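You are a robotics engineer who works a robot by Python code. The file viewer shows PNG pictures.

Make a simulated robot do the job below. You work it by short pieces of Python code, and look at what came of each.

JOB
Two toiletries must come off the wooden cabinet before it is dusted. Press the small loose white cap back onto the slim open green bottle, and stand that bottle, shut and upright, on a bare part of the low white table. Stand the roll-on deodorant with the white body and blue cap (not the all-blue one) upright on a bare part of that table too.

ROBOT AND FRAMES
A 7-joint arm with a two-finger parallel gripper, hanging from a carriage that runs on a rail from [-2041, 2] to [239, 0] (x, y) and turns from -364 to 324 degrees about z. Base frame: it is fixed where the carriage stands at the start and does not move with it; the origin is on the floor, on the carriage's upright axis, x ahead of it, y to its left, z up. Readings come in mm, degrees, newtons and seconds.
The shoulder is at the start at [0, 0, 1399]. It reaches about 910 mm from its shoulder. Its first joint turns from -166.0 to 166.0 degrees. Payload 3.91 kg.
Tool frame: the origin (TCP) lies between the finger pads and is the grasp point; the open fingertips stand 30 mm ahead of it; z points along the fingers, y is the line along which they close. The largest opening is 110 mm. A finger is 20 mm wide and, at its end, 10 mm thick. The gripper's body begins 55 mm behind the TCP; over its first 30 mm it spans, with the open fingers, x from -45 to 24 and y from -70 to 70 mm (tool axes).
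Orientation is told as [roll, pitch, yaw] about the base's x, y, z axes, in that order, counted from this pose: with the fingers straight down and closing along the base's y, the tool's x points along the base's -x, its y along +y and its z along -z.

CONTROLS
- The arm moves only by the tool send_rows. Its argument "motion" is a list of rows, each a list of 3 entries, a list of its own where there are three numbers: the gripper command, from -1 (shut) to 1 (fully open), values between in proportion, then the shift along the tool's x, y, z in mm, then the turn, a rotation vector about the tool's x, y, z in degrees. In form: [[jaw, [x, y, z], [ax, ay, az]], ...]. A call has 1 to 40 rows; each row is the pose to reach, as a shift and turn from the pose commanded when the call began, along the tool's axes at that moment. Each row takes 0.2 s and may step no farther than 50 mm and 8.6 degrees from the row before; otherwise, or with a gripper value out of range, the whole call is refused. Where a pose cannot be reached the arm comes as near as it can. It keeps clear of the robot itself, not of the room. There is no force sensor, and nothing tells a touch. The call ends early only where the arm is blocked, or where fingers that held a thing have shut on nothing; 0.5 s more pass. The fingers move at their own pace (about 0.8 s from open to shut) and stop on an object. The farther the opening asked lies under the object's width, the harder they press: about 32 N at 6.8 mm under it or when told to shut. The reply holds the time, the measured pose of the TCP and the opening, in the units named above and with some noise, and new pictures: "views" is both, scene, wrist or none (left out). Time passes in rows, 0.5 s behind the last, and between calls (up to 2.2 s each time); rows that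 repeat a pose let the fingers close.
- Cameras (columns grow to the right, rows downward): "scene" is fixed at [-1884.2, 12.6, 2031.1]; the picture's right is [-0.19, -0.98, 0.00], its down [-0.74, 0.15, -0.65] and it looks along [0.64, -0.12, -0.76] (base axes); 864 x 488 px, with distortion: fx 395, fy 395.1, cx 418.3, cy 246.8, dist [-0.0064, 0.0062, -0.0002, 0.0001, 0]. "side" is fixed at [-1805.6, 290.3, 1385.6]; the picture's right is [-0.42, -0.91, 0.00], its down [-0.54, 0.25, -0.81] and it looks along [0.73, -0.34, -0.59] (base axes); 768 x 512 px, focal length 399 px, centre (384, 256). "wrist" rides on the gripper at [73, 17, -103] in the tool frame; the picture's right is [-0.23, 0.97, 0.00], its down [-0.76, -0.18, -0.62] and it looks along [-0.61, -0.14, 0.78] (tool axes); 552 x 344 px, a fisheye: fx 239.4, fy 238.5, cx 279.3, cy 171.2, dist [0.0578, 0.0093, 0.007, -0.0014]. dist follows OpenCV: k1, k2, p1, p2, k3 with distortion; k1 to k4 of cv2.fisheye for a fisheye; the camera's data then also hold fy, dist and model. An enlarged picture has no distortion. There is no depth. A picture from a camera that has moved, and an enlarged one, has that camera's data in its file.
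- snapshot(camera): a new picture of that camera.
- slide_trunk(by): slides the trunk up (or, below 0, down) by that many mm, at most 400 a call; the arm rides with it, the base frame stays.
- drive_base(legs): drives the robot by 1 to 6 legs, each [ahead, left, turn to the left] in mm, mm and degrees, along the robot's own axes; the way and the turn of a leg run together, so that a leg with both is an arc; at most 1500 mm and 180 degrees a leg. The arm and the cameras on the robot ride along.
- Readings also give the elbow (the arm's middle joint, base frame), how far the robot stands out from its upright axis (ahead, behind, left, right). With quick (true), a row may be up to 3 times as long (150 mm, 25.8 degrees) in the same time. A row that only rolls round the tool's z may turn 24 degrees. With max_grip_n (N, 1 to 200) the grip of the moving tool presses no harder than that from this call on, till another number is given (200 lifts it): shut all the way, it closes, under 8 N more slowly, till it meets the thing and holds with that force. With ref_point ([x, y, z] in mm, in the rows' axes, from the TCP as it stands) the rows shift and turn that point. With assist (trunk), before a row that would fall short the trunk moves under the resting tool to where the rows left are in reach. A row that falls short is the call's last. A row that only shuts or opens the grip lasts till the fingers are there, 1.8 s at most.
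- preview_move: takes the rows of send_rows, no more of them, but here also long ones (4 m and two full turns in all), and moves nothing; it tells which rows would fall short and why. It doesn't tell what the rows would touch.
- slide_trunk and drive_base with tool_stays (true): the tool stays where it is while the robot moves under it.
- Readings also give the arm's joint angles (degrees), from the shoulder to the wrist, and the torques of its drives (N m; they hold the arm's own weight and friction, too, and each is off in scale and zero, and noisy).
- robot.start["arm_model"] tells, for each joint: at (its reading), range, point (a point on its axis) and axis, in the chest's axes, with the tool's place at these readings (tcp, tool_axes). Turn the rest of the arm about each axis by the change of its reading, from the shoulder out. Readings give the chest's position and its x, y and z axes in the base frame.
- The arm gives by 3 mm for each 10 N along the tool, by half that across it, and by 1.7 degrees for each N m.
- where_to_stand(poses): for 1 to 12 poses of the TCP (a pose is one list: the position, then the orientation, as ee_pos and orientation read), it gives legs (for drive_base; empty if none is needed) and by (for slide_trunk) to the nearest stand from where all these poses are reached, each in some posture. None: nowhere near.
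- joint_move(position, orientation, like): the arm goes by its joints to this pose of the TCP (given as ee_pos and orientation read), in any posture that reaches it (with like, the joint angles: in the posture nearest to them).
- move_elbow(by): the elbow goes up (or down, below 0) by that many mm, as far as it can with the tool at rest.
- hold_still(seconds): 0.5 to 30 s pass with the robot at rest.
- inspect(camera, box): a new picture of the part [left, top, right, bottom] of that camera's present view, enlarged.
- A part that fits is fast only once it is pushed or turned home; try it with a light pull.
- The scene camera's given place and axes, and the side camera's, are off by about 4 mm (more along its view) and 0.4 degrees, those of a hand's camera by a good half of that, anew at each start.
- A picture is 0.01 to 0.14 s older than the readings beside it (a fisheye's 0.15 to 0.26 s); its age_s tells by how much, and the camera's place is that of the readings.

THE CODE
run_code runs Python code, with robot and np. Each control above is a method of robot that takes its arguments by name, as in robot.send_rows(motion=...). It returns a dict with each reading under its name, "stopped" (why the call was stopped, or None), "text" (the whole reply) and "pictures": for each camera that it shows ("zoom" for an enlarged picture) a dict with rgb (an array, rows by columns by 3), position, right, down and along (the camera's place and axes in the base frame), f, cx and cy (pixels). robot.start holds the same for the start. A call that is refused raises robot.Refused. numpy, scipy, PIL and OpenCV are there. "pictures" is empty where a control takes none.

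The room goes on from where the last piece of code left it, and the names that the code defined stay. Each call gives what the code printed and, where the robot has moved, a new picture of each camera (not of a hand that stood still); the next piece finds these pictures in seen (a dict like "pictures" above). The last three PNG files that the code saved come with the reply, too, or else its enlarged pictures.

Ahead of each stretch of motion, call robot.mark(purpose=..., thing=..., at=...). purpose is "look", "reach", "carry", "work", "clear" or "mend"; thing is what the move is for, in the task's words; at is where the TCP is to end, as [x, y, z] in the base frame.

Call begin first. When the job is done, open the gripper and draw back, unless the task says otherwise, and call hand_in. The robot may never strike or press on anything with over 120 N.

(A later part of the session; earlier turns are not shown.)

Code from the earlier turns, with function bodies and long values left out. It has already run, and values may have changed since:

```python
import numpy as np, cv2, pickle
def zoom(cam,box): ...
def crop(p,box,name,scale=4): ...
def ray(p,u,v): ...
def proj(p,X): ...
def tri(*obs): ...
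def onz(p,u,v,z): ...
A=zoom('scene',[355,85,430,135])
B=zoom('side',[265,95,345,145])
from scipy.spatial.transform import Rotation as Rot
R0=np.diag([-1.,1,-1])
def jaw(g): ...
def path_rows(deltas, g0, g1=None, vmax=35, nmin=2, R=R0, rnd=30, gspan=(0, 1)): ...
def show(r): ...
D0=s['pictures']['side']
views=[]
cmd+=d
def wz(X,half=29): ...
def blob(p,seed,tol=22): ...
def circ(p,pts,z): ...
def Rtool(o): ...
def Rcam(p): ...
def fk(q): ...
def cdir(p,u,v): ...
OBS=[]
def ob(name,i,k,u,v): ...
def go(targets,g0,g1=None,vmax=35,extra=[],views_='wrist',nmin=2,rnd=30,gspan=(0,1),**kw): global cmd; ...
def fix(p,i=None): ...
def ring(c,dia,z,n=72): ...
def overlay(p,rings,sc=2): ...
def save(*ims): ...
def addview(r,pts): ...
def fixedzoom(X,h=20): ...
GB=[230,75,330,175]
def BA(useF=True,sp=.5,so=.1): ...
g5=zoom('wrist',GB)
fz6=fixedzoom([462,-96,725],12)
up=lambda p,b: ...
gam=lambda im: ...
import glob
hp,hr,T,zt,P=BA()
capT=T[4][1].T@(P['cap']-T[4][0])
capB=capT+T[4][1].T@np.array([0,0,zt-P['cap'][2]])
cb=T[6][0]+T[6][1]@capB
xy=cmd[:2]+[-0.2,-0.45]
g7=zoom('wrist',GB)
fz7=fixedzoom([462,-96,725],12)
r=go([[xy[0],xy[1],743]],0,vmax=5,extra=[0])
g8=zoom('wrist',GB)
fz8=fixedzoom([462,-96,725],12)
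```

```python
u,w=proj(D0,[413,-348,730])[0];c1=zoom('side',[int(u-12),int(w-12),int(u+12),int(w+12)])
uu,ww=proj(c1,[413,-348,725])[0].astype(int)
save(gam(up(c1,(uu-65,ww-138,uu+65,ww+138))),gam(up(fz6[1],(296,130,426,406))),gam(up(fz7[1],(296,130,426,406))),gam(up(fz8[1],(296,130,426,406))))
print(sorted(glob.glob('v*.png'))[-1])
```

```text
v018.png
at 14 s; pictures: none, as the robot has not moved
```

View /workdir/runs/start0/v018.png

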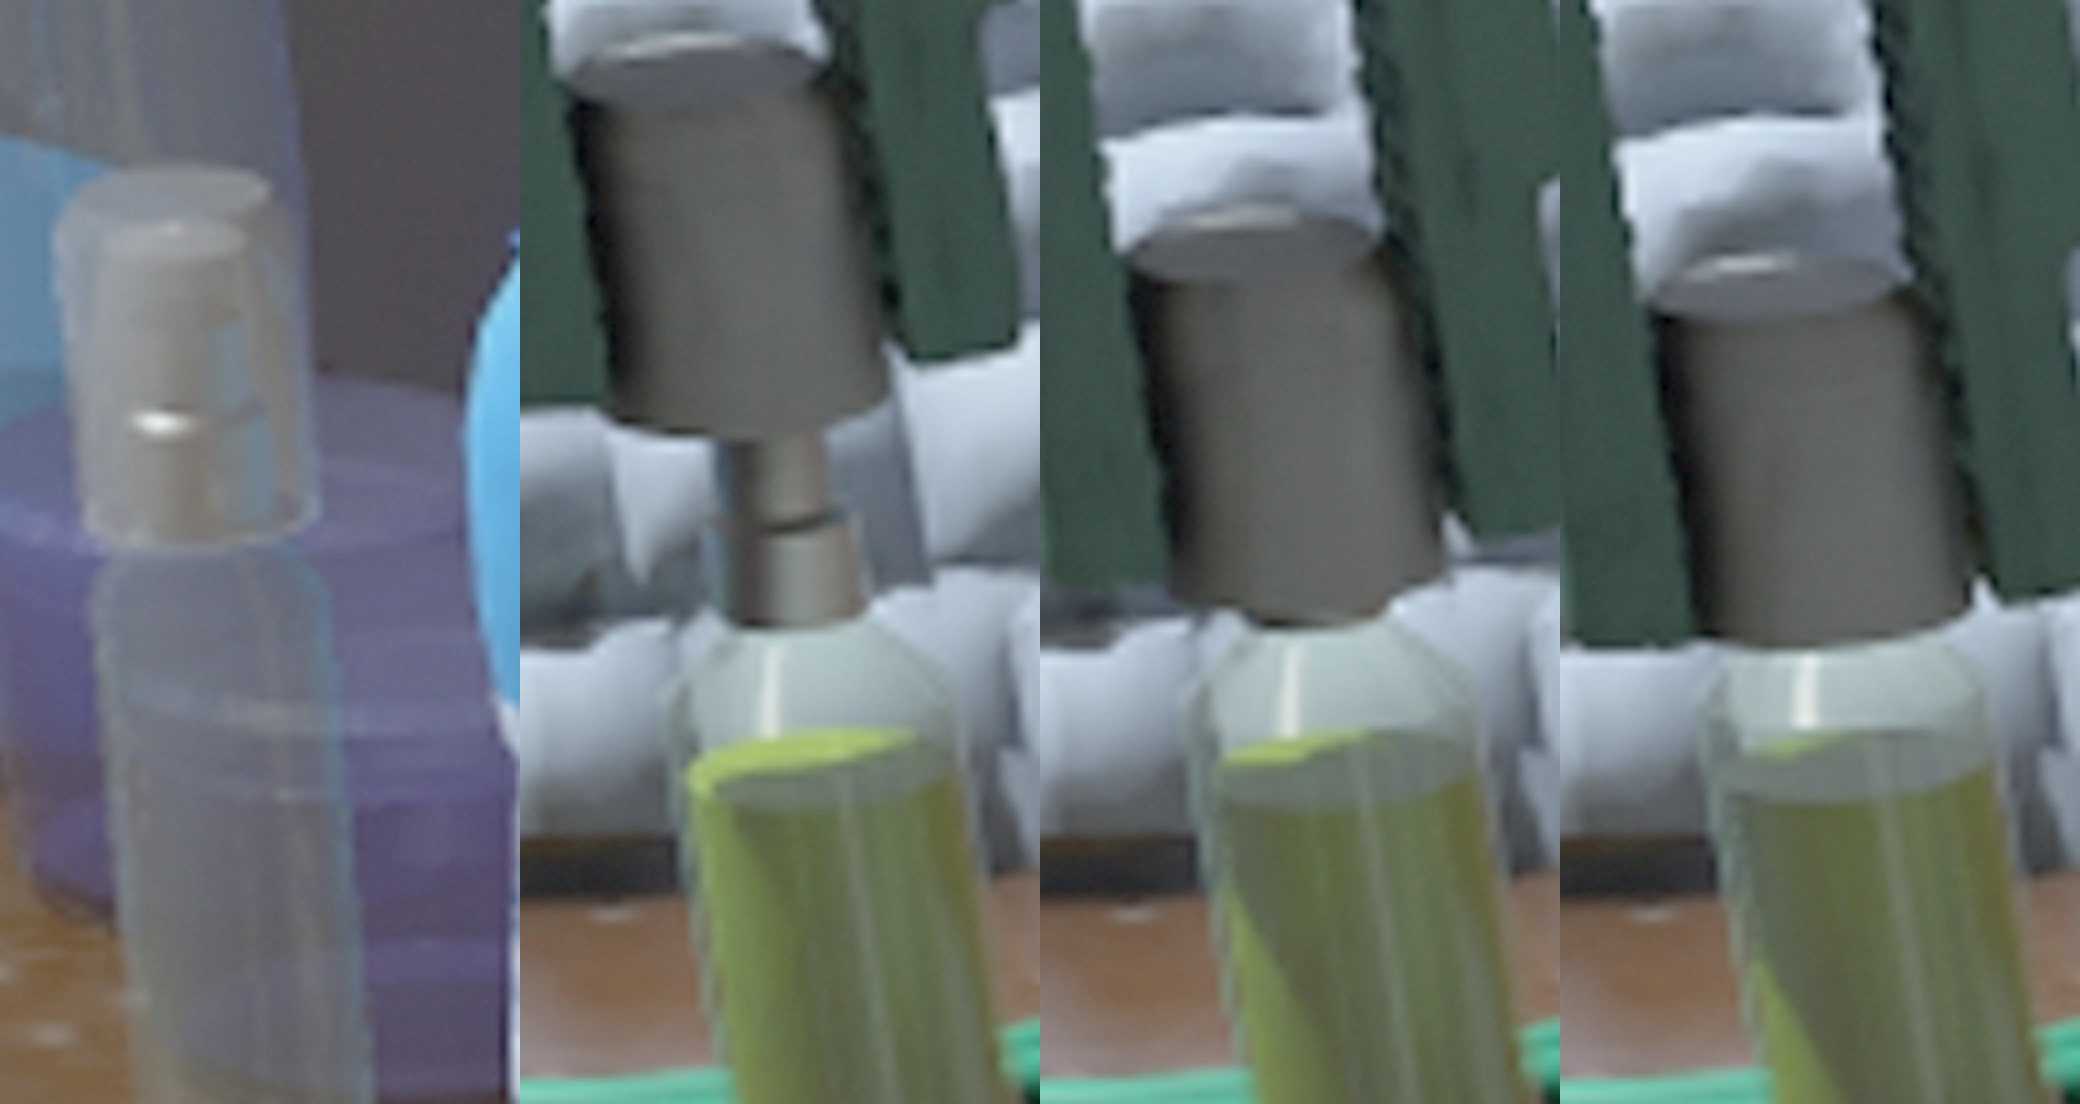

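```python
robot.mark(purpose='work',thing='light pull on the white cap of the green bottle',at=[float(xy[0]),float(xy[1]),764])
r=go([[xy[0],xy[1],764]],0,vmax=8,extra=[0])
g9=zoom('wrist',GB);save(g8['rgb'],g9['rgb'])
fz9=fixedzoom([462,-96,725],12)
print(fk(r['joint angles']))
```

```text
{'stopped': None, 'time_s': 15.5, 'ee_pos': [462.0, -95.5, 764.0], 'orientation': [0.1, -0.3, -0.1], 'finger_gap': 24.0, 'joint angles': [-35.1, 29.0, 63.8, 96.0, -26.9, -107.6, -34.2], 'joint torques': [-1.44, 11.71, -5.02, 7.57, 0.03, 0.27, 0.53], 'chest position': [0.7, 0.5, 1199.4], 'robot x, y, heading': [0.1, -2.8, 0.0]}
(array([ 461.7536495 ,  -96.58807337, -434.91024782]), array([ 0.14536161, -0.24189966, -0.13018286]))
at 15 s; pictures: scene, wrist, side, v019.png, v020.png
```

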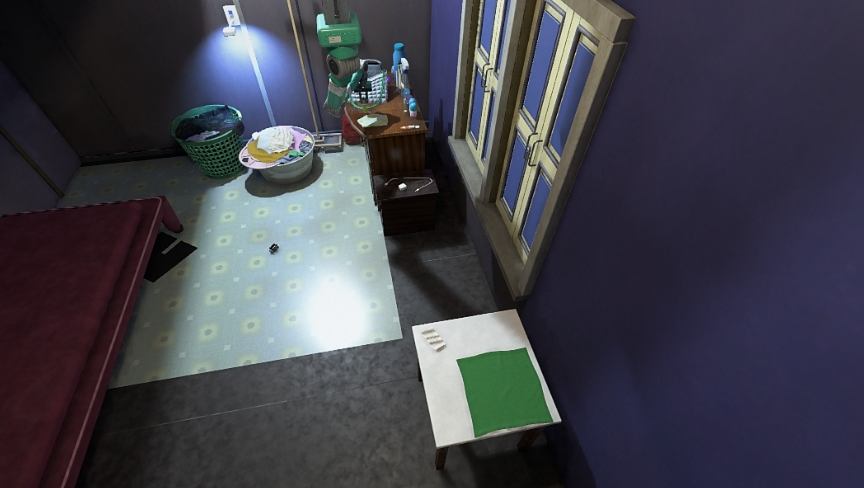

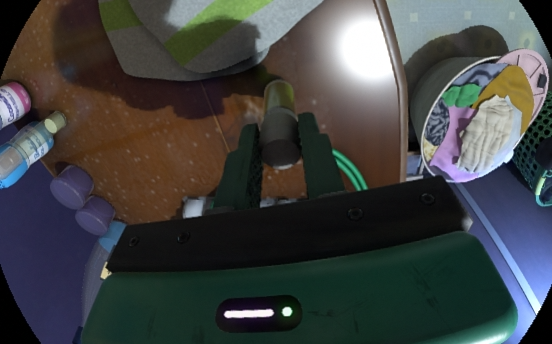

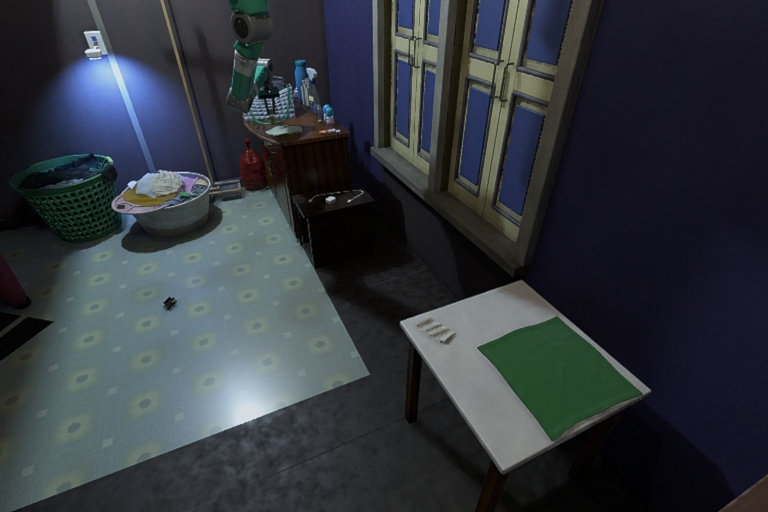

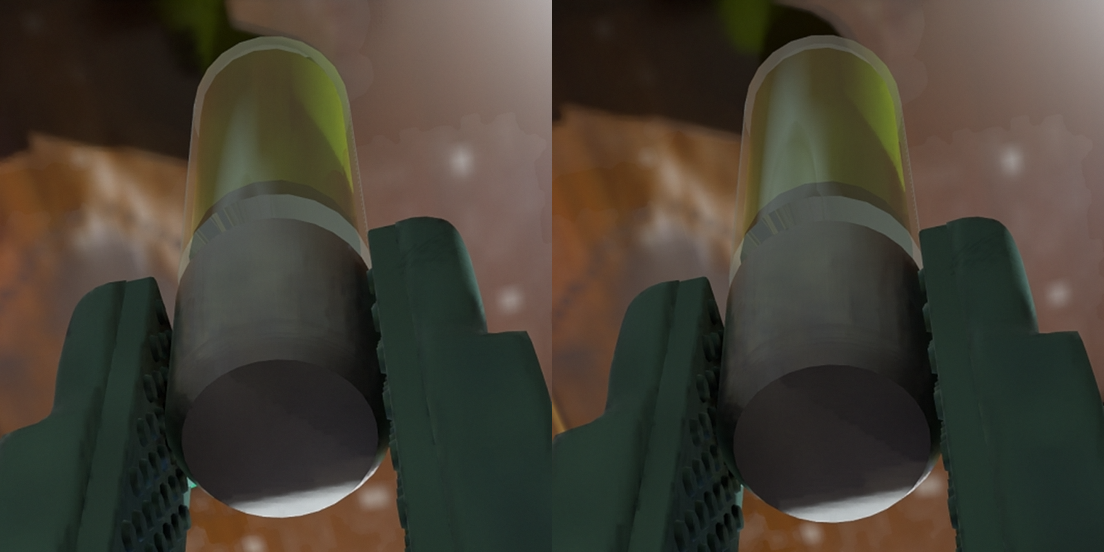

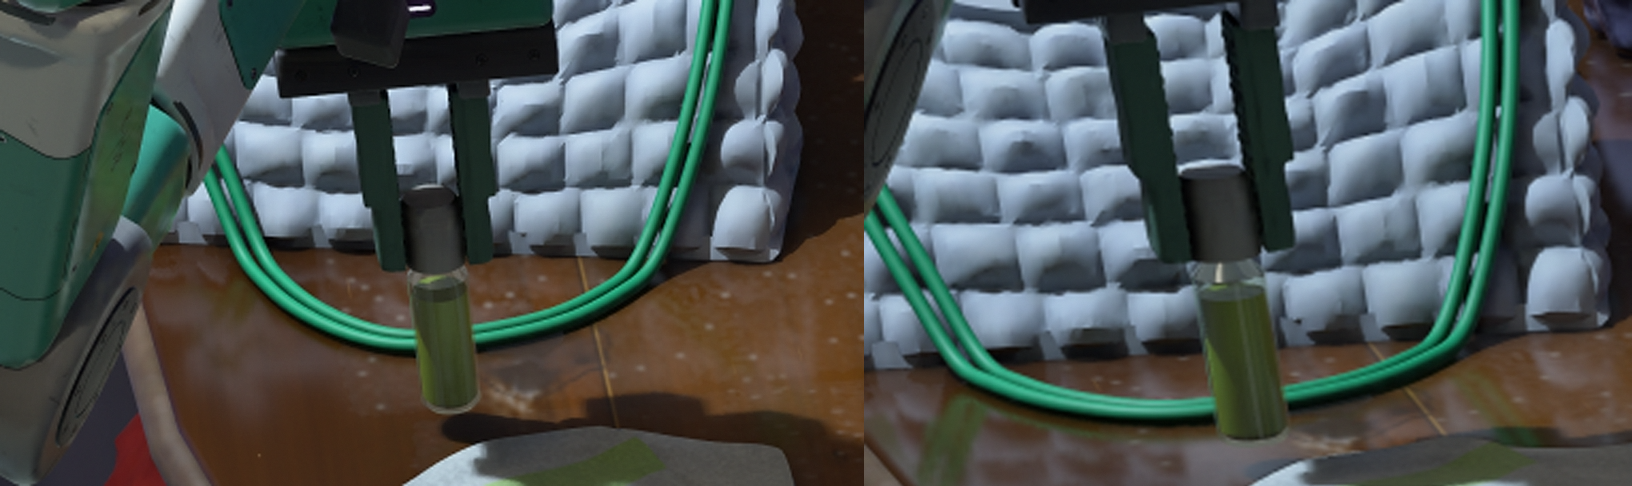

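```python
Rc=R0.copy()
def mkrows(targets,g0,g1=None,vmax=35,extra=[],nmin=2,rnd=30,gspan=(0,1),ori=None,ospan=(0,1)):
    rows=path_rows([np.array(t,float)-cmd for t in targets],g0,g1,vmax=vmax,nmin=nmin,rnd=rnd,gspan=gspan,R=Rc)
    if ori is not None:
        rv=Rot.from_matrix(Rc.T@Rtool(ori)).as_rotvec(degrees=True);n=len(rows)
        for k,row in enumerate(rows):
            t=np.clip(((k+1)/n-ospan[0])/(ospan[1]-ospan[0]),0,1);row[2]=[float(a) for a in (rv*(3*t*t-2*t**3)).round(3)]
    return rows+[[jaw(g),rows[-1][1],rows[-1][2]] for g in extra]
def go(targets,g0,g1=None,ori=None,pre=[],kw={},**k):
    global cmd,Rc
    rows=[[jaw(g),[0,0,0],[0,0,0]] for g in pre]+mkrows(targets,g0,g1,ori=ori,**k)
    r=robot.send_rows(motion=rows,views='wrist',**kw);show(r);cmd=np.array(targets[-1],float)
    if ori is not None:Rc=Rtool(ori)
    return r
print('towel',tri((A,285,290),(B,240,313)),tri((A,95,343),(B,10,374)))
robot.mark(purpose='carry',thing='slim green bottle, shut',at=[-1125,-330,591])
r=go([[458,-97,802]],0,ori=[0,-2.5,0],vmax=20)
r=robot.drive_base(legs=[[-1450,0,0]]);show(r);print(r['text'])
g10=zoom('wrist',GB);save(g9['rgb'],g10['rgb'])
```

```text
towel (array([ 401.4, -166.5,  668.1]), [0.1, 0.1]) (array([388.6, -35. , 654.4]), [4.4, 4.4])
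{'stopped': None, 'time_s': 16.7, 'ee_pos': [457.5, -97.5, 801.5], 'orientation': [0.2, -2.6, -0.1], 'finger_gap': 24.0, 'joint angles': [-35.6, 29.2, 62.9, 102.3, -26.6, -111.8, -35.5], 'joint torques': [-1.64, 12.89, -4.18, 6.92, 0.04, 0.29, 0.36], 'chest position': [0.7, 0.5, 1199.4], 'robot x, y, heading': [0.1, -2.8, 0.0]}
{'stopped': None, 'time_s': 23.9, 'ee_pos': [-997.5, -96.4, 800.6], 'orientation': [0.2, -2.6, -0.3], 'finger_gap': 24.0, 'joint angles': [-35.6, 29.2, 62.9, 102.3, -26.6, -111.8, -35.5], 'joint torques': [-1.51, 12.31, -4.71, 7.06, 0.05, 0.3, 0.46], 'chest position': [-1453.2, 2.1, 1199.2], 'robot x, y, heading': [-1453.3, 1.2, -0.3]}
time_s: 23.9
ee_pos: [-997.5, -96.4, 800.6]
orientation: [0.2, -2.6, -0.3]
finger_gap: 24.0
joint angles: [-35.6, 29.2, 62.9, 102.3, -26.6, -111.8, -35.5]
joint torques: [-1.51, 12.31, -4.71, 7.06, 0.05, 0.3, 0.46]
elbow: [-1279.7, 85.6, 896.8]
trunk travel left (down, up): [-201.0, 379.0]
robot x, y, heading: [-1453.3, 1.2, -0.3]
stands out: [506.0, 99.0, 157.0, 153.0]
chest position: [-1453.2, 2.1, 1199.2]
chest axes: [[1.0, -0.0029, 0.0001], [0.0029, 1.0, 0.0], [-0.0001, 0.0, 1.0]]
at 24 s; pictures: scene, wrist, side, v021.png
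```

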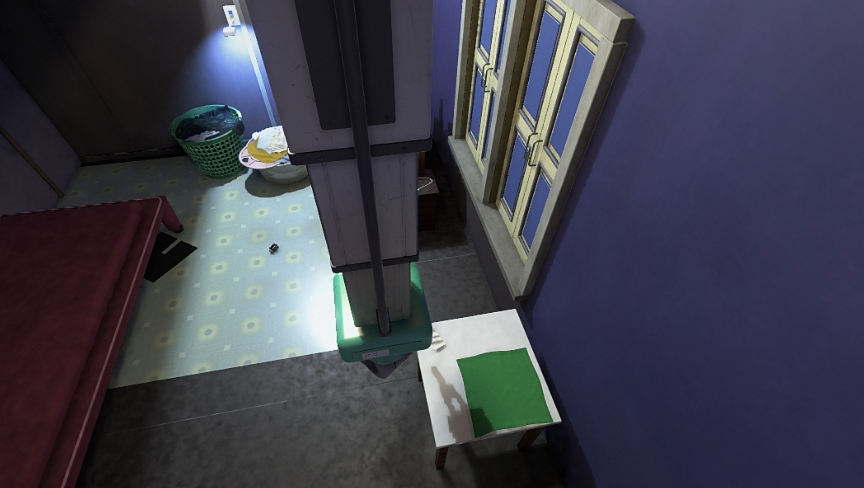

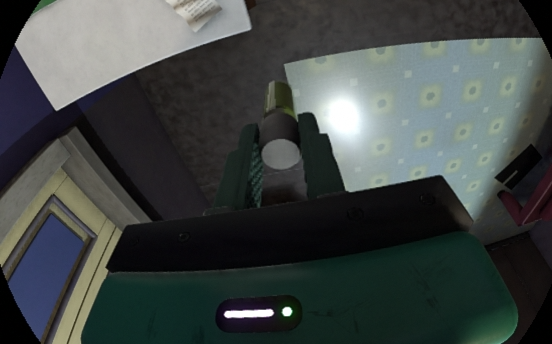

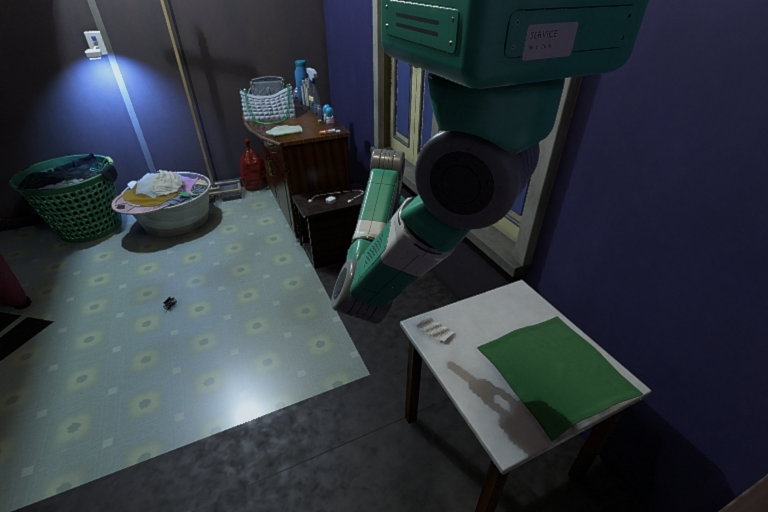

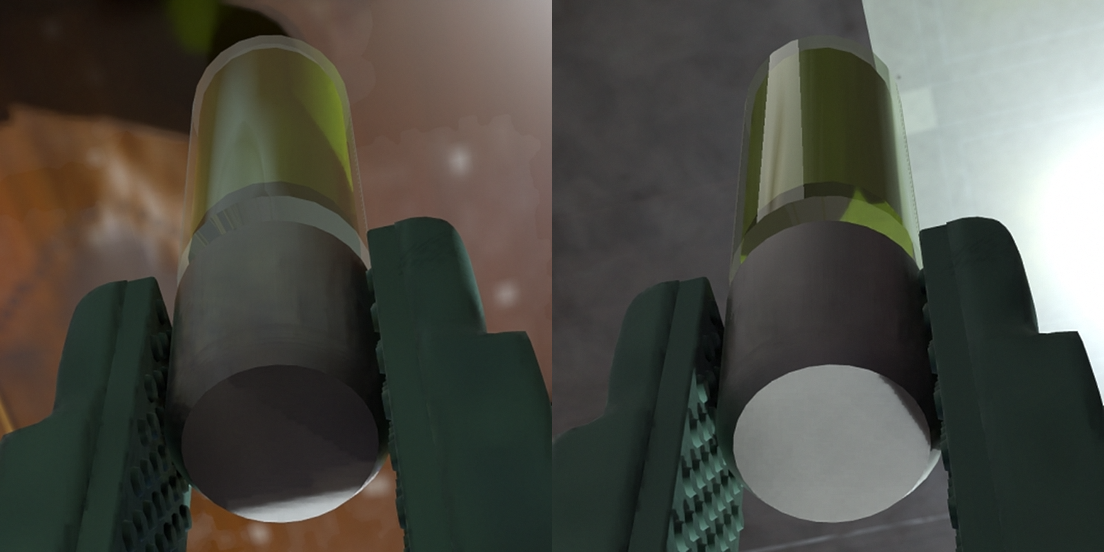

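```python
cmd=np.array([-996.2,-96.3,801.5])
tv=[dict(r=r,cmd=cmd.copy(),rec=wz([-1110,-225,500],35),c1=wz([-1034,-127,495],29),c2=wz([-1038,-598,497],29))]
tg=[[-1121,-330,700],[-1123,-332,625]]
print(robot.preview_move(motion=mkrows(tg+[[-1123,-332,580]],0,vmax=40,rnd=50))['text'])
r=go(tg,0,vmax=40,rnd=50,extra=[0])
fz11=fixedzoom([-1123,-332,560],40)
g11=zoom('wrist',GB)
tv.append(dict(r=r,cmd=cmd.copy(),rec=wz([-1110,-225,500],55),c1=wz([-1034,-127,495],29),c2=wz([-1038,-598,497],29)))
save(tv[0]['rec']['rgb'],tv[1]['rec']['rgb'],g11['rgb'])
```

```text
every row is in reach
{'stopped': None, 'time_s': 27.1, 'ee_pos': [-1123.2, -330.6, 623.0], 'orientation': [0.2, -2.6, -0.3], 'finger_gap': 24.0, 'joint angles': [-1.0, 23.8, 67.5, 77.4, -19.5, -86.2, -63.6], 'joint torques': [-2.45, 10.71, -3.35, 8.4, 0.17, 0.18, 0.52], 'chest position': [-1453.5, 2.1, 1199.6], 'robot x, y, heading': [-1453.5, 1.2, -0.3]}
at 27 s; pictures: scene, wrist, side, v022.png, v023.png
```

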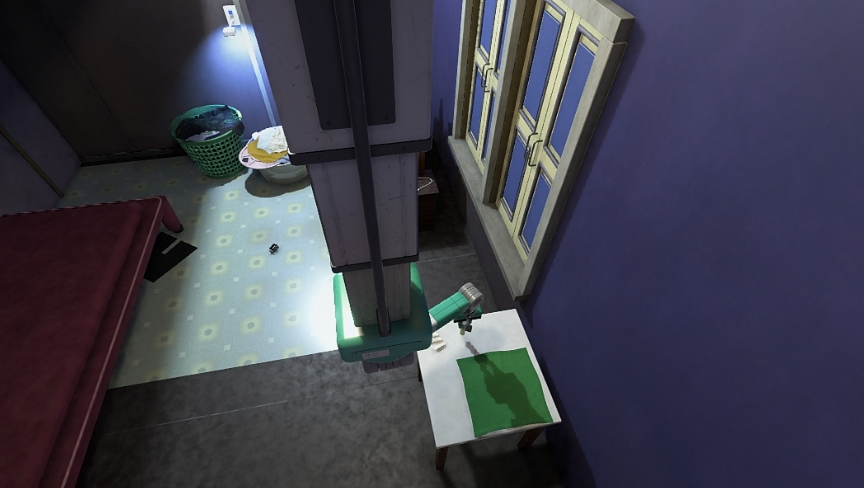

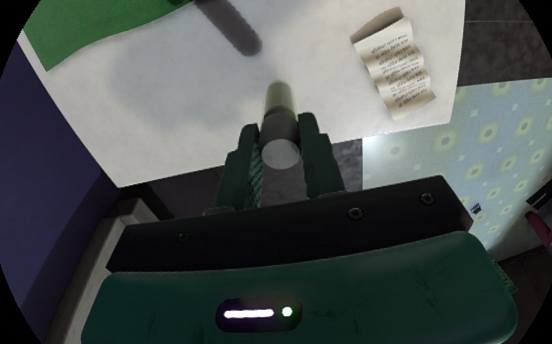

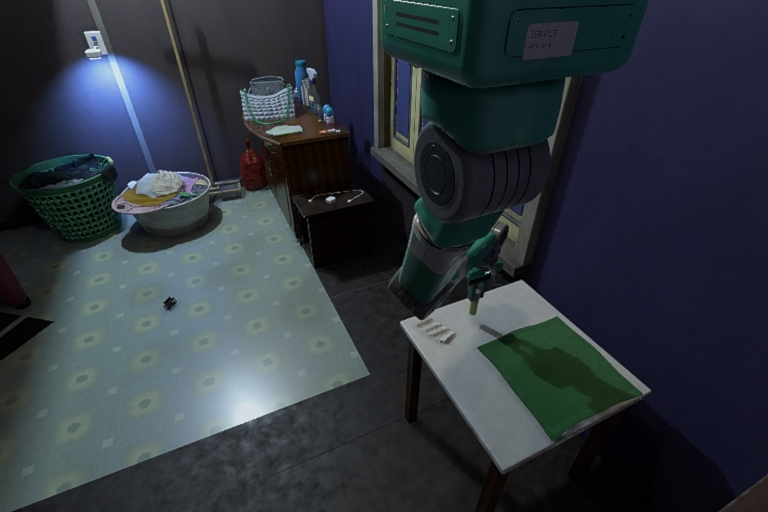

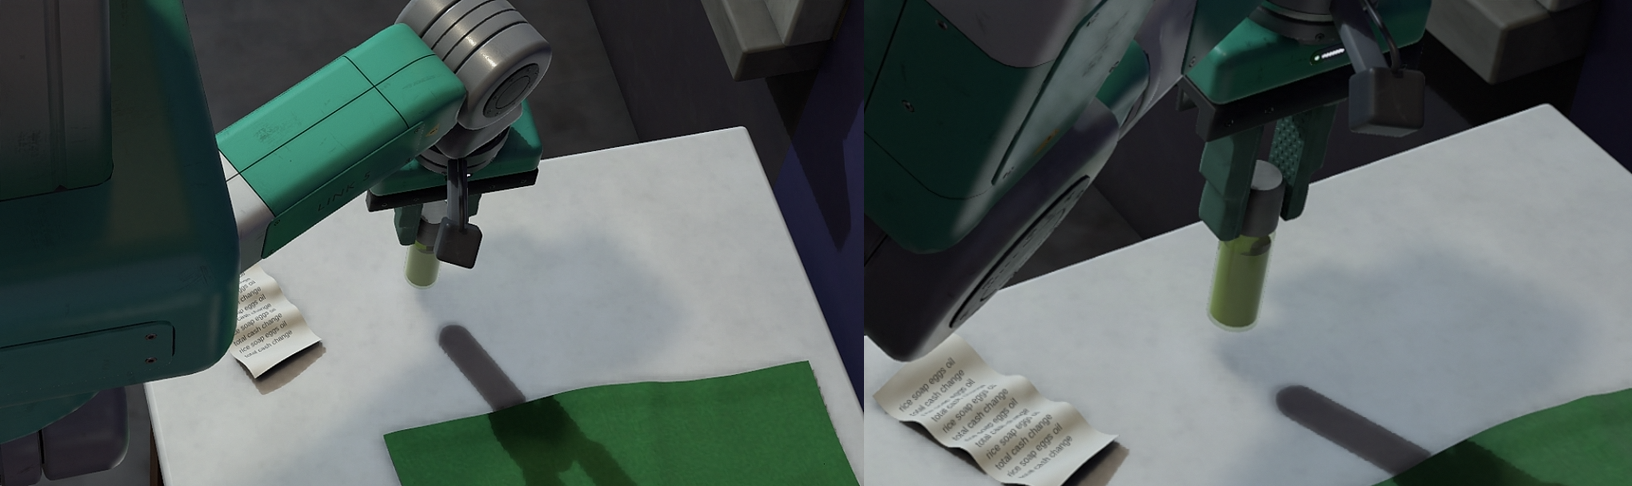

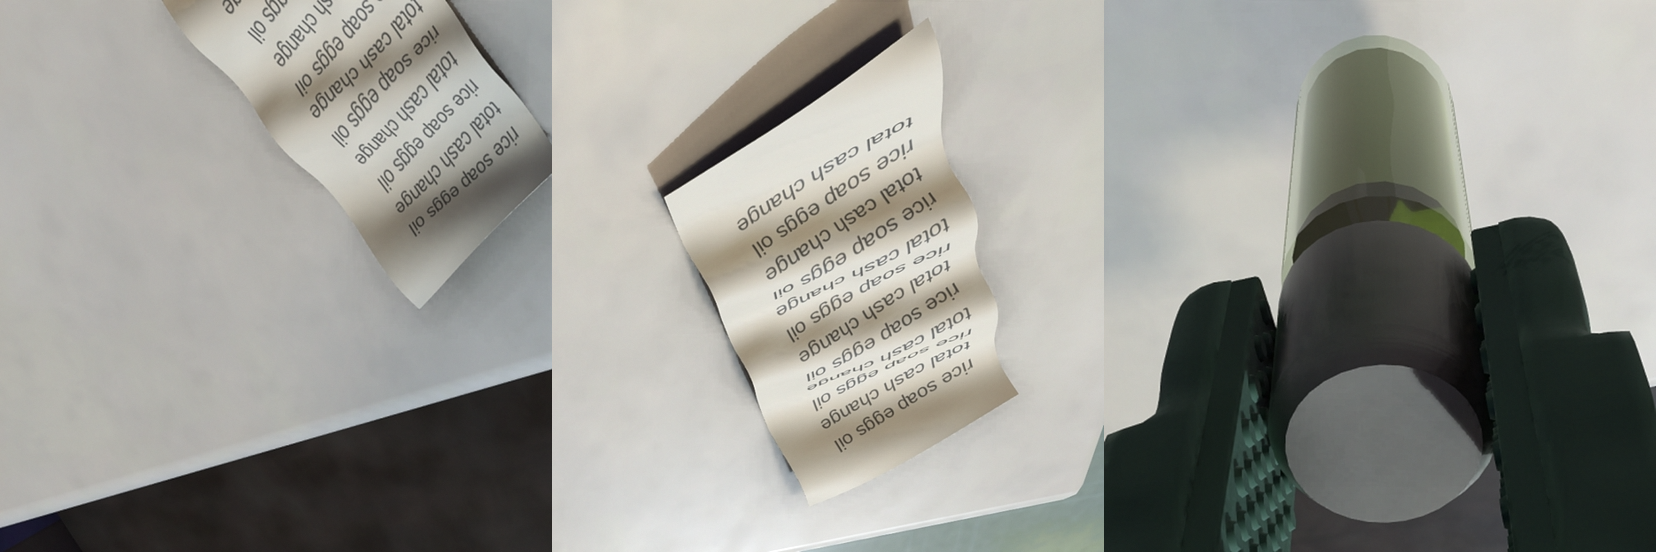

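```python
fz12=fixedzoom([-1135,-338,545],22)
print('base',tri((fz11[0],420,275),(fz11[1],1232-864,313)))
print('shadow',tri((fz11[0],455,339),(fz11[1],1301-864,403)))
print('rec corner wrist',tri((tv[0]['rec'],420,308),(tv[1]['rec'],809-552,507)))
print('rec corner near, fixed',tri((fz11[0],321,340),(fz11[1],1116-864,436)),'side+wrist',tri((fz11[1],1116-864,436),(tv[1]['rec'],664-552,197)))
print('oil',tri((tv[0]['rec'],414,232),(tv[1]['rec'],838-552,448)))
sh=wz([-1160,-350,500],50);save(sh['rgb'],tv[0]['c2']['rgb'],tv[1]['c2']['rgb'])
```

```text
base (array([-1127.3,  -322.1,   532.7]), [1.1, 1.1])
shadow (array([-1162.9,  -341.1,   498. ]), [0.3, 0.3])
rec corner wrist (array([-1054.7,  -214. ,   501.4]), [0.3, 0.3])
rec corner near, fixed (array([-1146.4,  -248.7,   500.7]), [1.0, 1.0]) side+wrist (array([-1143.2,  -252.3,   495. ]), [1.9, 1.9])
oil (array([-1071.3,  -207.3,   500.2]), [0.2, 0.2])
at 27 s; pictures: v024.png, v025.png
```

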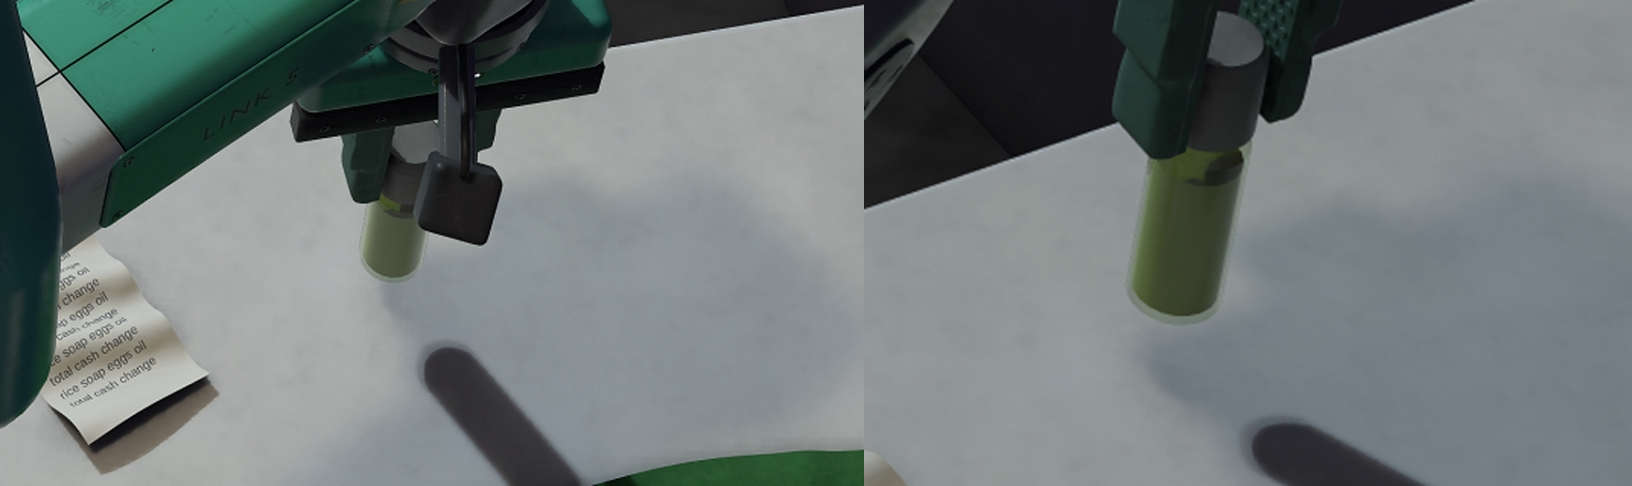

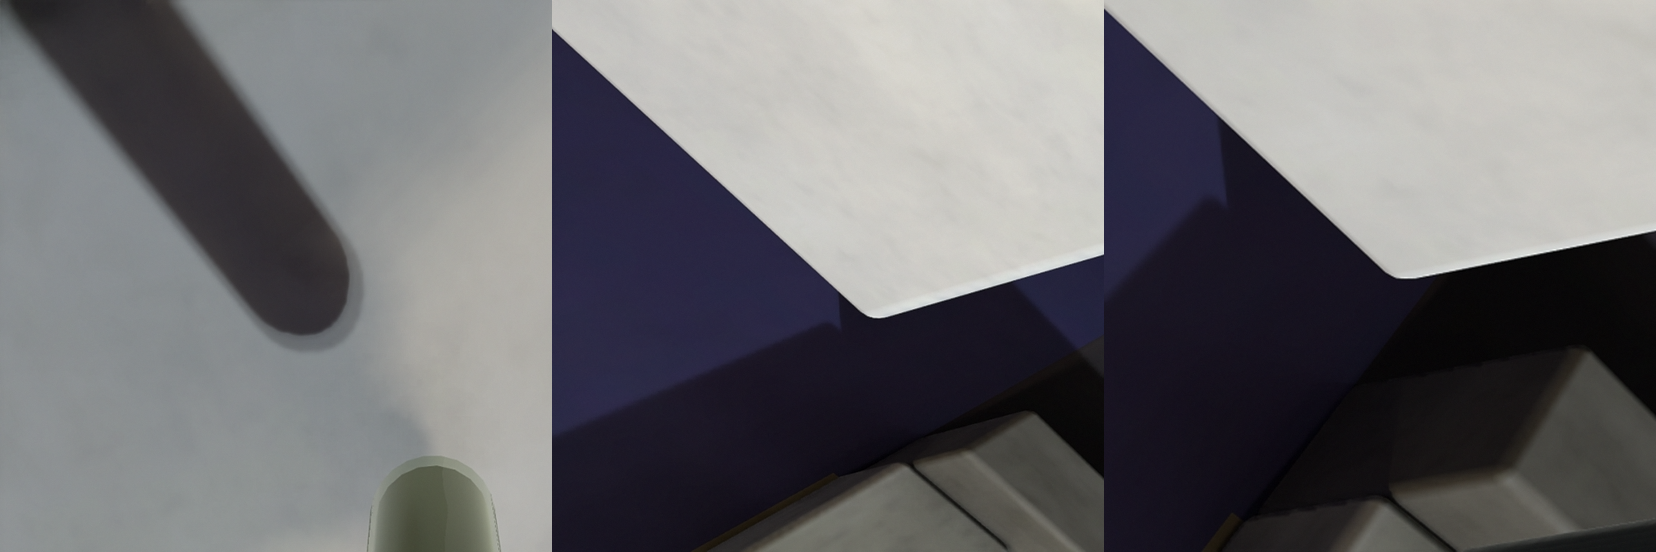

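```python
b=tri((fz12[0],392,254),(fz12[1],1175.5-864,290));print(b)
print(tri((fz12[0],450,368.5),(fz12[1],1289-864,450)))
print('corner',tri((tv[0]['c2'],875-552,317),(tv[1]['c2'],1402-1104,278)))
for h in(87,88):print(proj(fz12[1],b[0]+[0,0,h])+[864,0],proj(fz12[0],b[0]+[0,0,h]))
print('sh side+wrist',tri((fz12[1],1289-864,450),(sh,306,287)))
print('base side+wrist',tri((fz12[1],1175.5-864,290),(sh,433,522)))
print('shadow size', [circ(sh,[(258,326),(280,345),(305,352),(335,343),(355,320),(364,290),(360,258)],z) for z in(490,495,500)])
```

```text
(array([-1125.7,  -324.1,   530.7]), [0.7, 0.7])
(array([-1159.9,  -341. ,   496.3]), [0.5, 0.5])
corner (array([-1032.8,  -608.5,   491.6]), [0.6, 0.6])
[[1223.00720603   39.59448689]] [[410.77985671 137.19385671]]
[[1223.557194     36.57339877]] [[411.0202203 135.8125077]]
sh side+wrist (array([-1160.4,  -344.8,   494.2]), [3.5, 3.5])
base side+wrist (array([-1118.8,  -330.6,   521.8]), [0.9, 0.9])
shadow size [(array([-1163.12,  -348.5 ]), 26.13), (array([-1163.96,  -347.77]), 25.58), (array([-1164.79,  -347.03]), 25.02)]
at 27 s; pictures: none, as the robot has not moved
```

```python
r=go([[-1123,-332,589.5]],0,vmax=11,extra=[0])
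fz13=fixedzoom([-1128,-330,530],22)
g13=zoom('wrist',[220,55,340,175]);save(g13['rgb']);print(fk(r['joint angles']),fk(tv[1]['r']['joint angles']))
```

```text
{'stopped': None, 'time_s': 28.3, 'ee_pos': [-1125.0, -330.8, 592.9], 'orientation': [0.4, -2.4, -0.2], 'finger_gap': 24.0, 'joint angles': [1.8, 24.1, 66.6, 71.1, -19.9, -81.0, -63.4], 'joint torques': [-1.79, 8.61, -2.0, 4.67, 0.08, 0.81, 0.41], 'chest position': [-1452.8, 0.9, 1200.0], 'robot x, y, heading': [-1453.5, 1.2, -0.3]}
(array([ 330.96883246, -331.47995745, -606.62566256]), array([ 0.30847746, -2.43964012, -0.05722072])) (array([ 331.66259495, -331.38549343, -575.88125665]), array([ 0.17889407, -2.60347133, -0.05440457]))
at 28 s; pictures: scene, wrist, side, v026.png, v027.png
```

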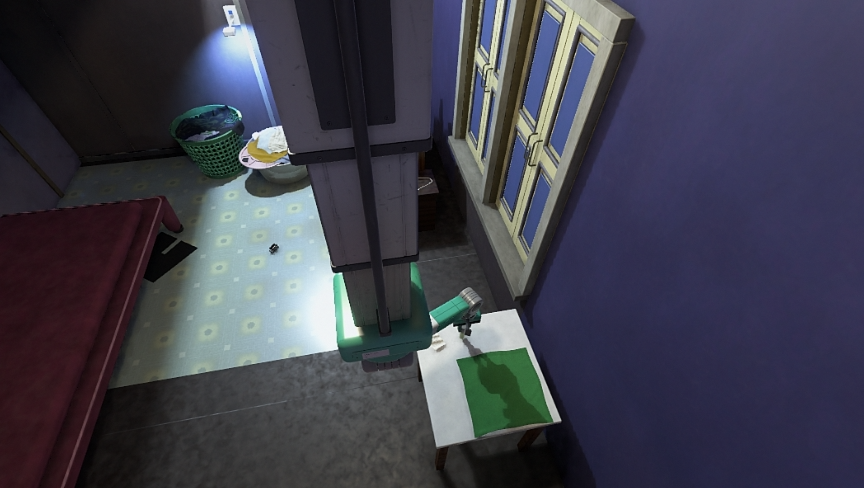

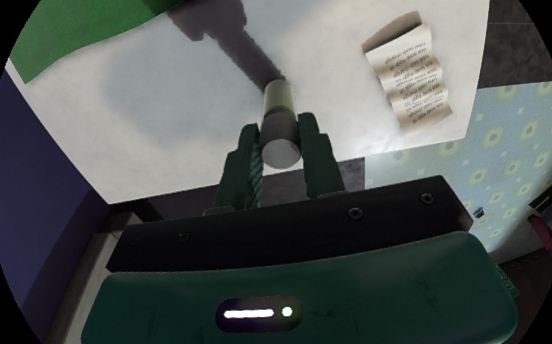

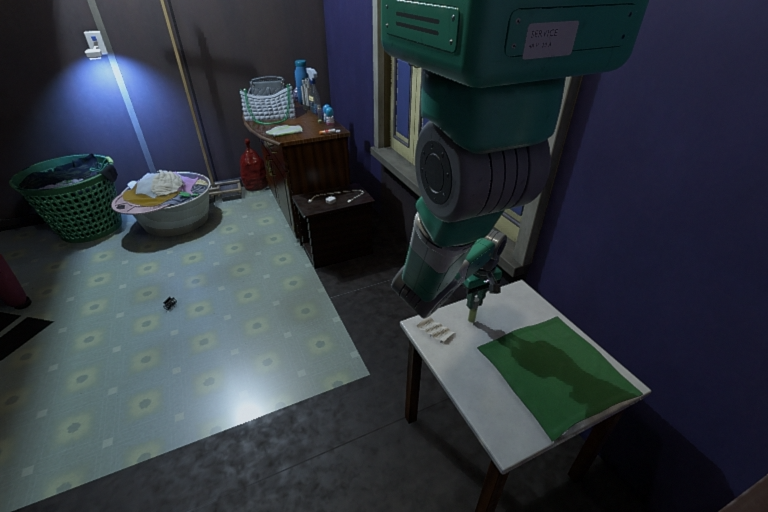

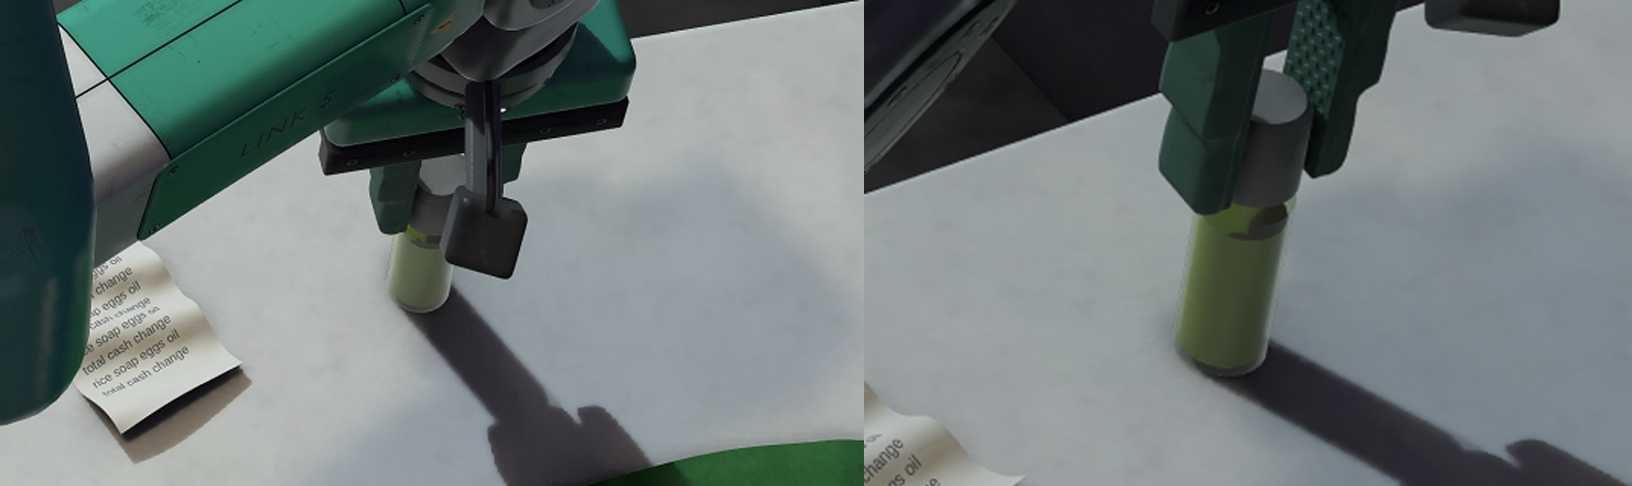

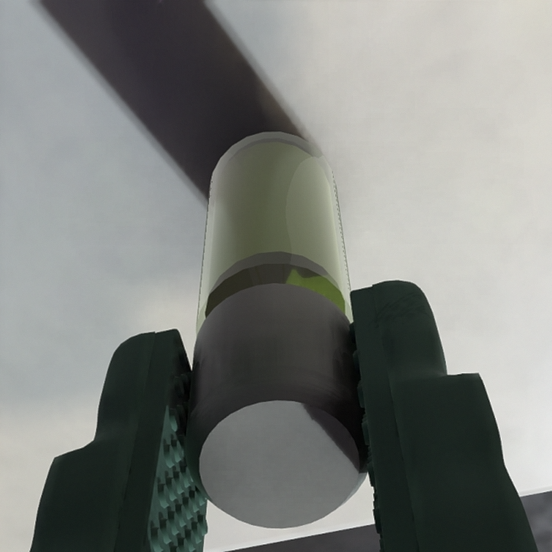

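```python
rc=np.array([360,-397.])
def rollrings(c): return [ring(c,42,zt+4),ring(c,42,zt+17),ring(c,38,zt+48),ring(c,40,zt+62),ring(c,30,zt+90)]
V=lambda i,k:fix(views[i]['pics'][k],i)
print(tri((V(0,'W1'),151,345),(V(1,'clear'),1210-1104,175)))
print(circ(V(2,'roll'),[(292,97),(315,80),(345,72),(380,75),(412,91),(437,118),(451,150)],zt+6))
save(overlay(V(0,'W1'),rollrings(rc),1),overlay(V(1,'clear'),rollrings(rc),1),overlay(V(2,'roll'),rollrings(rc),1),overlay(V(5,'roll'),rollrings(rc),1))
_=robot.inspect(camera='side',box=[440,270,520,340])
```

```text
(array([ 365.1, -395.9,  739.1]), [0.4, 0.4])
(array([ 358. , -392.2]), 39.19)
at 28 s; pictures: none, as the robot has not moved
```

View /workdir/runs/start0/v028.png

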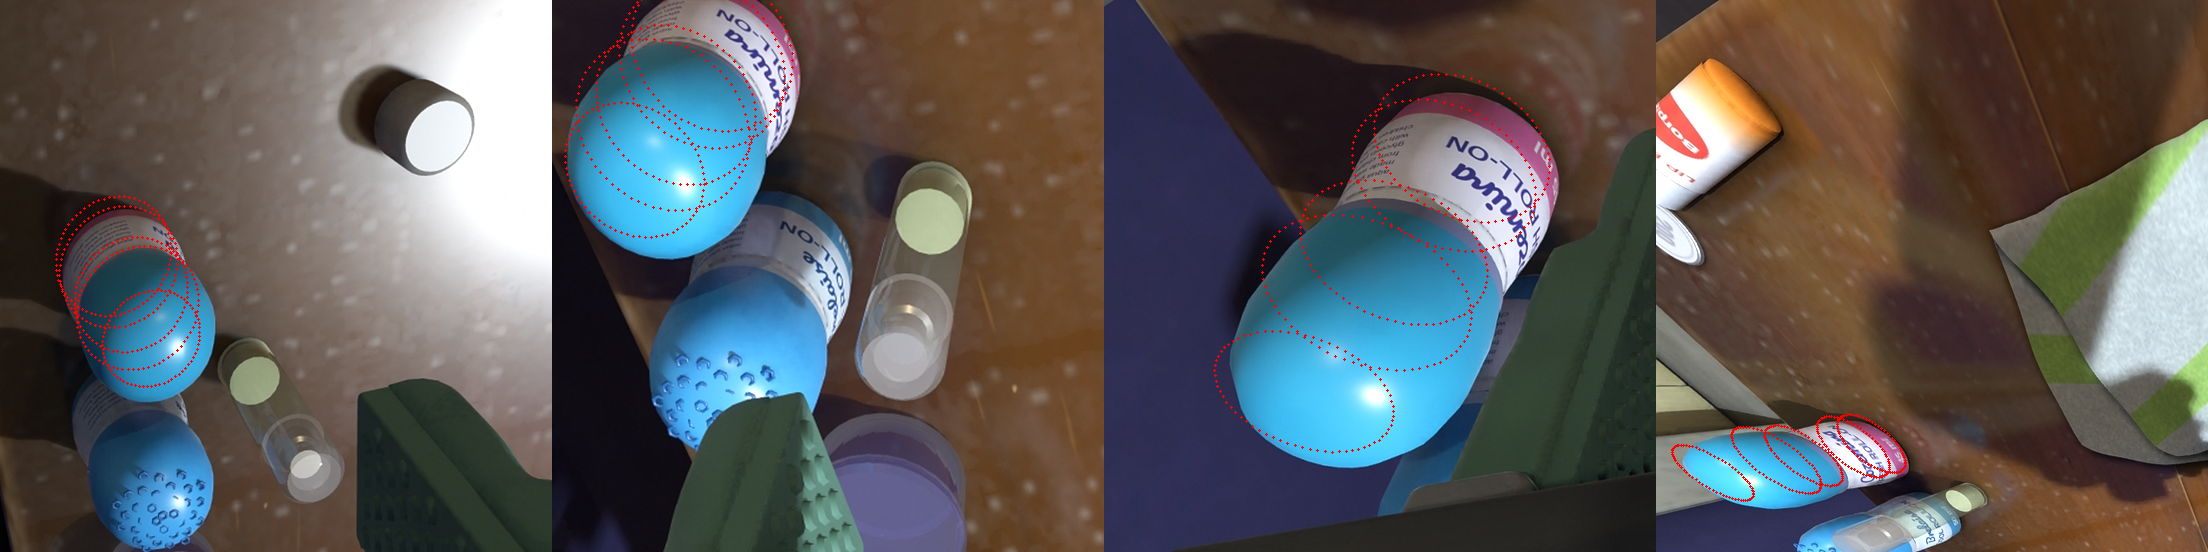

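```python
robot.mark(purpose='clear',thing='slim green bottle, shut',at=[-1137,-395,795])
tg=[[-1123,-332,665],[-1137,-395,795]]
rows=mkrows(tg,60,76,vmax=42,rnd=30,ori=[0,0.1,0],ospan=(.3,1),gspan=(0,.6))
upv=lambda h:[float(a) for a in (Rc.T@np.array([0,0,h])).round(2)]
rows=[[-1,upv(2.5),[0,0,0]],[jaw(32),upv(3),[0,0,0]],[jaw(46),upv(3),[0,0,0]],[jaw(58),upv(3),[0,0,0]],[jaw(60),upv(4),[0,0,0]]]+rows
print(robot.preview_move(motion=rows)['text'])
r=robot.send_rows(motion=rows,views='wrist');show(r);cmd=np.array(tg[-1],float);Rc=R0.copy()
fz14=fixedzoom([-1128,-330,530],22)
```

```text
every row is in reach
{'stopped': None, 'time_s': 31.7, 'ee_pos': [-1139.9, -393.6, 793.8], 'orientation': [0.0, -0.2, -0.4], 'finger_gap': 76.2, 'joint angles': [11.6, 34.8, 57.8, 91.1, -30.6, -108.6, -74.7], 'joint torques': [-1.97, 14.81, -4.99, 6.95, -0.05, 0.24, 0.49], 'chest position': [-1453.8, 2.2, 1198.5], 'robot x, y, heading': [-1453.5, 1.2, -0.3]}
at 32 s; pictures: scene, wrist, side, v029.png
```

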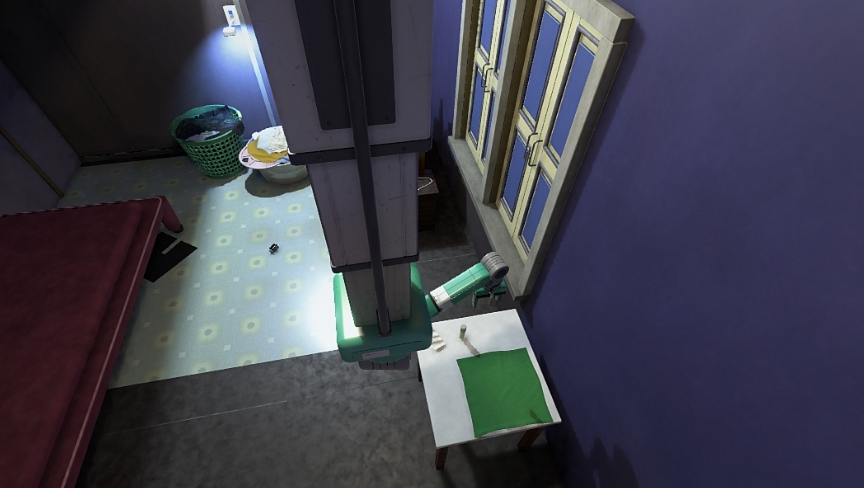

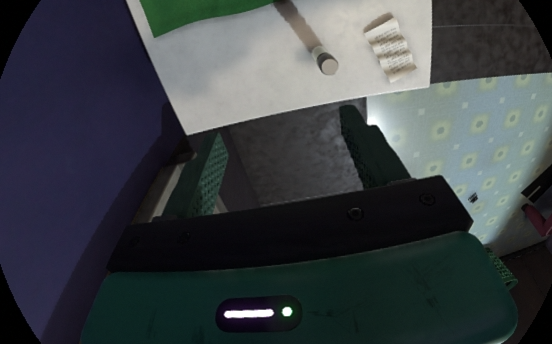

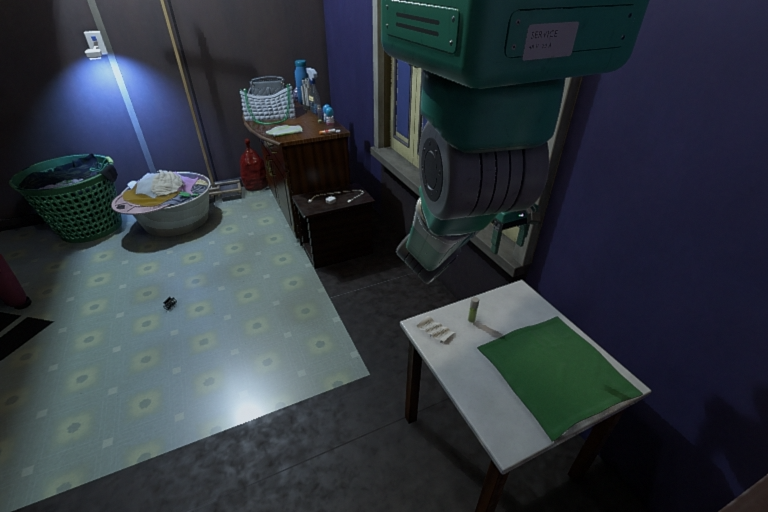

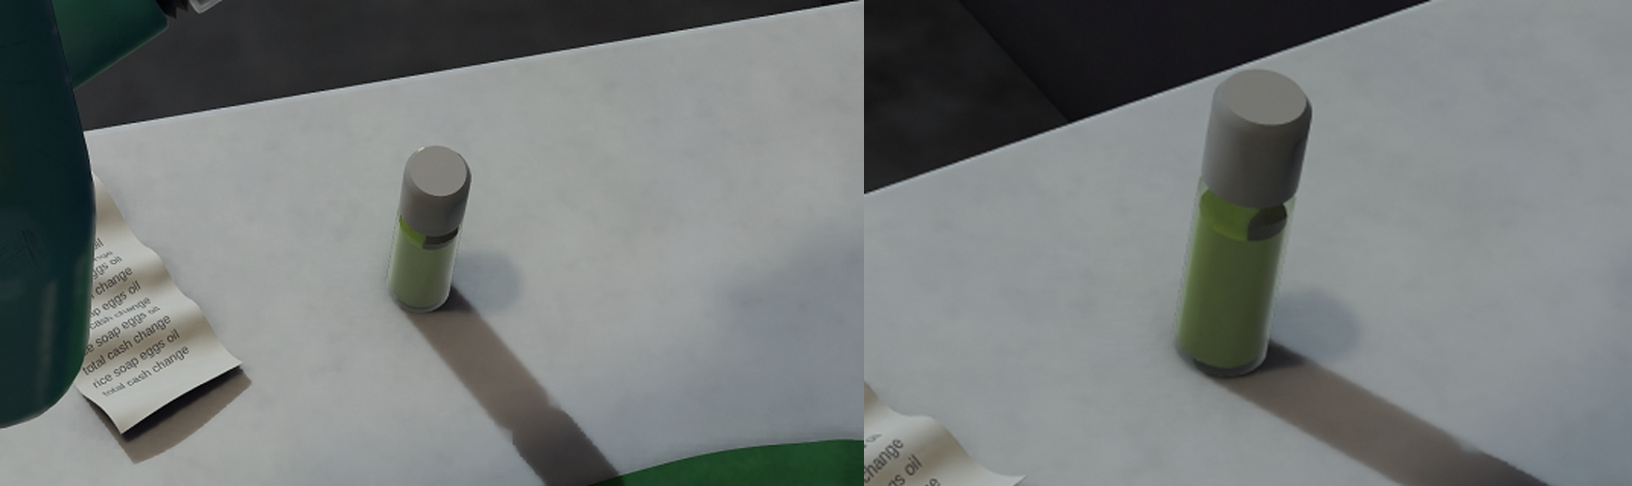

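```python
robot.mark(purpose='reach',thing='roll-on deodorant with white body and blue cap',at=[364,-395,718])
r=robot.drive_base(legs=[[1495,0,0]]);show(r);print(r['elbow'])
w15=zoom('wrist',[205,60,365,220]);save(w15['rgb'])
fz15=fixedzoom([364,-395,740],18)
```

```text
{'stopped': None, 'time_s': 39.0, 'ee_pos': [346.3, -396.3, 793.2], 'orientation': [0.1, -0.1, -0.7], 'finger_gap': 76.2, 'joint angles': [11.6, 34.9, 57.8, 91.0, -30.7, -108.6, -74.6], 'joint torques': [-1.8, 14.47, -4.87, 7.54, 0.02, 0.35, 0.53], 'chest position': [34.7, 1.8, 1199.2], 'robot x, y, heading': [34.5, 2.4, -0.7]}
[243.1, -79.0, 918.3]
at 39 s; pictures: scene, wrist, side, v030.png, v031.png
```

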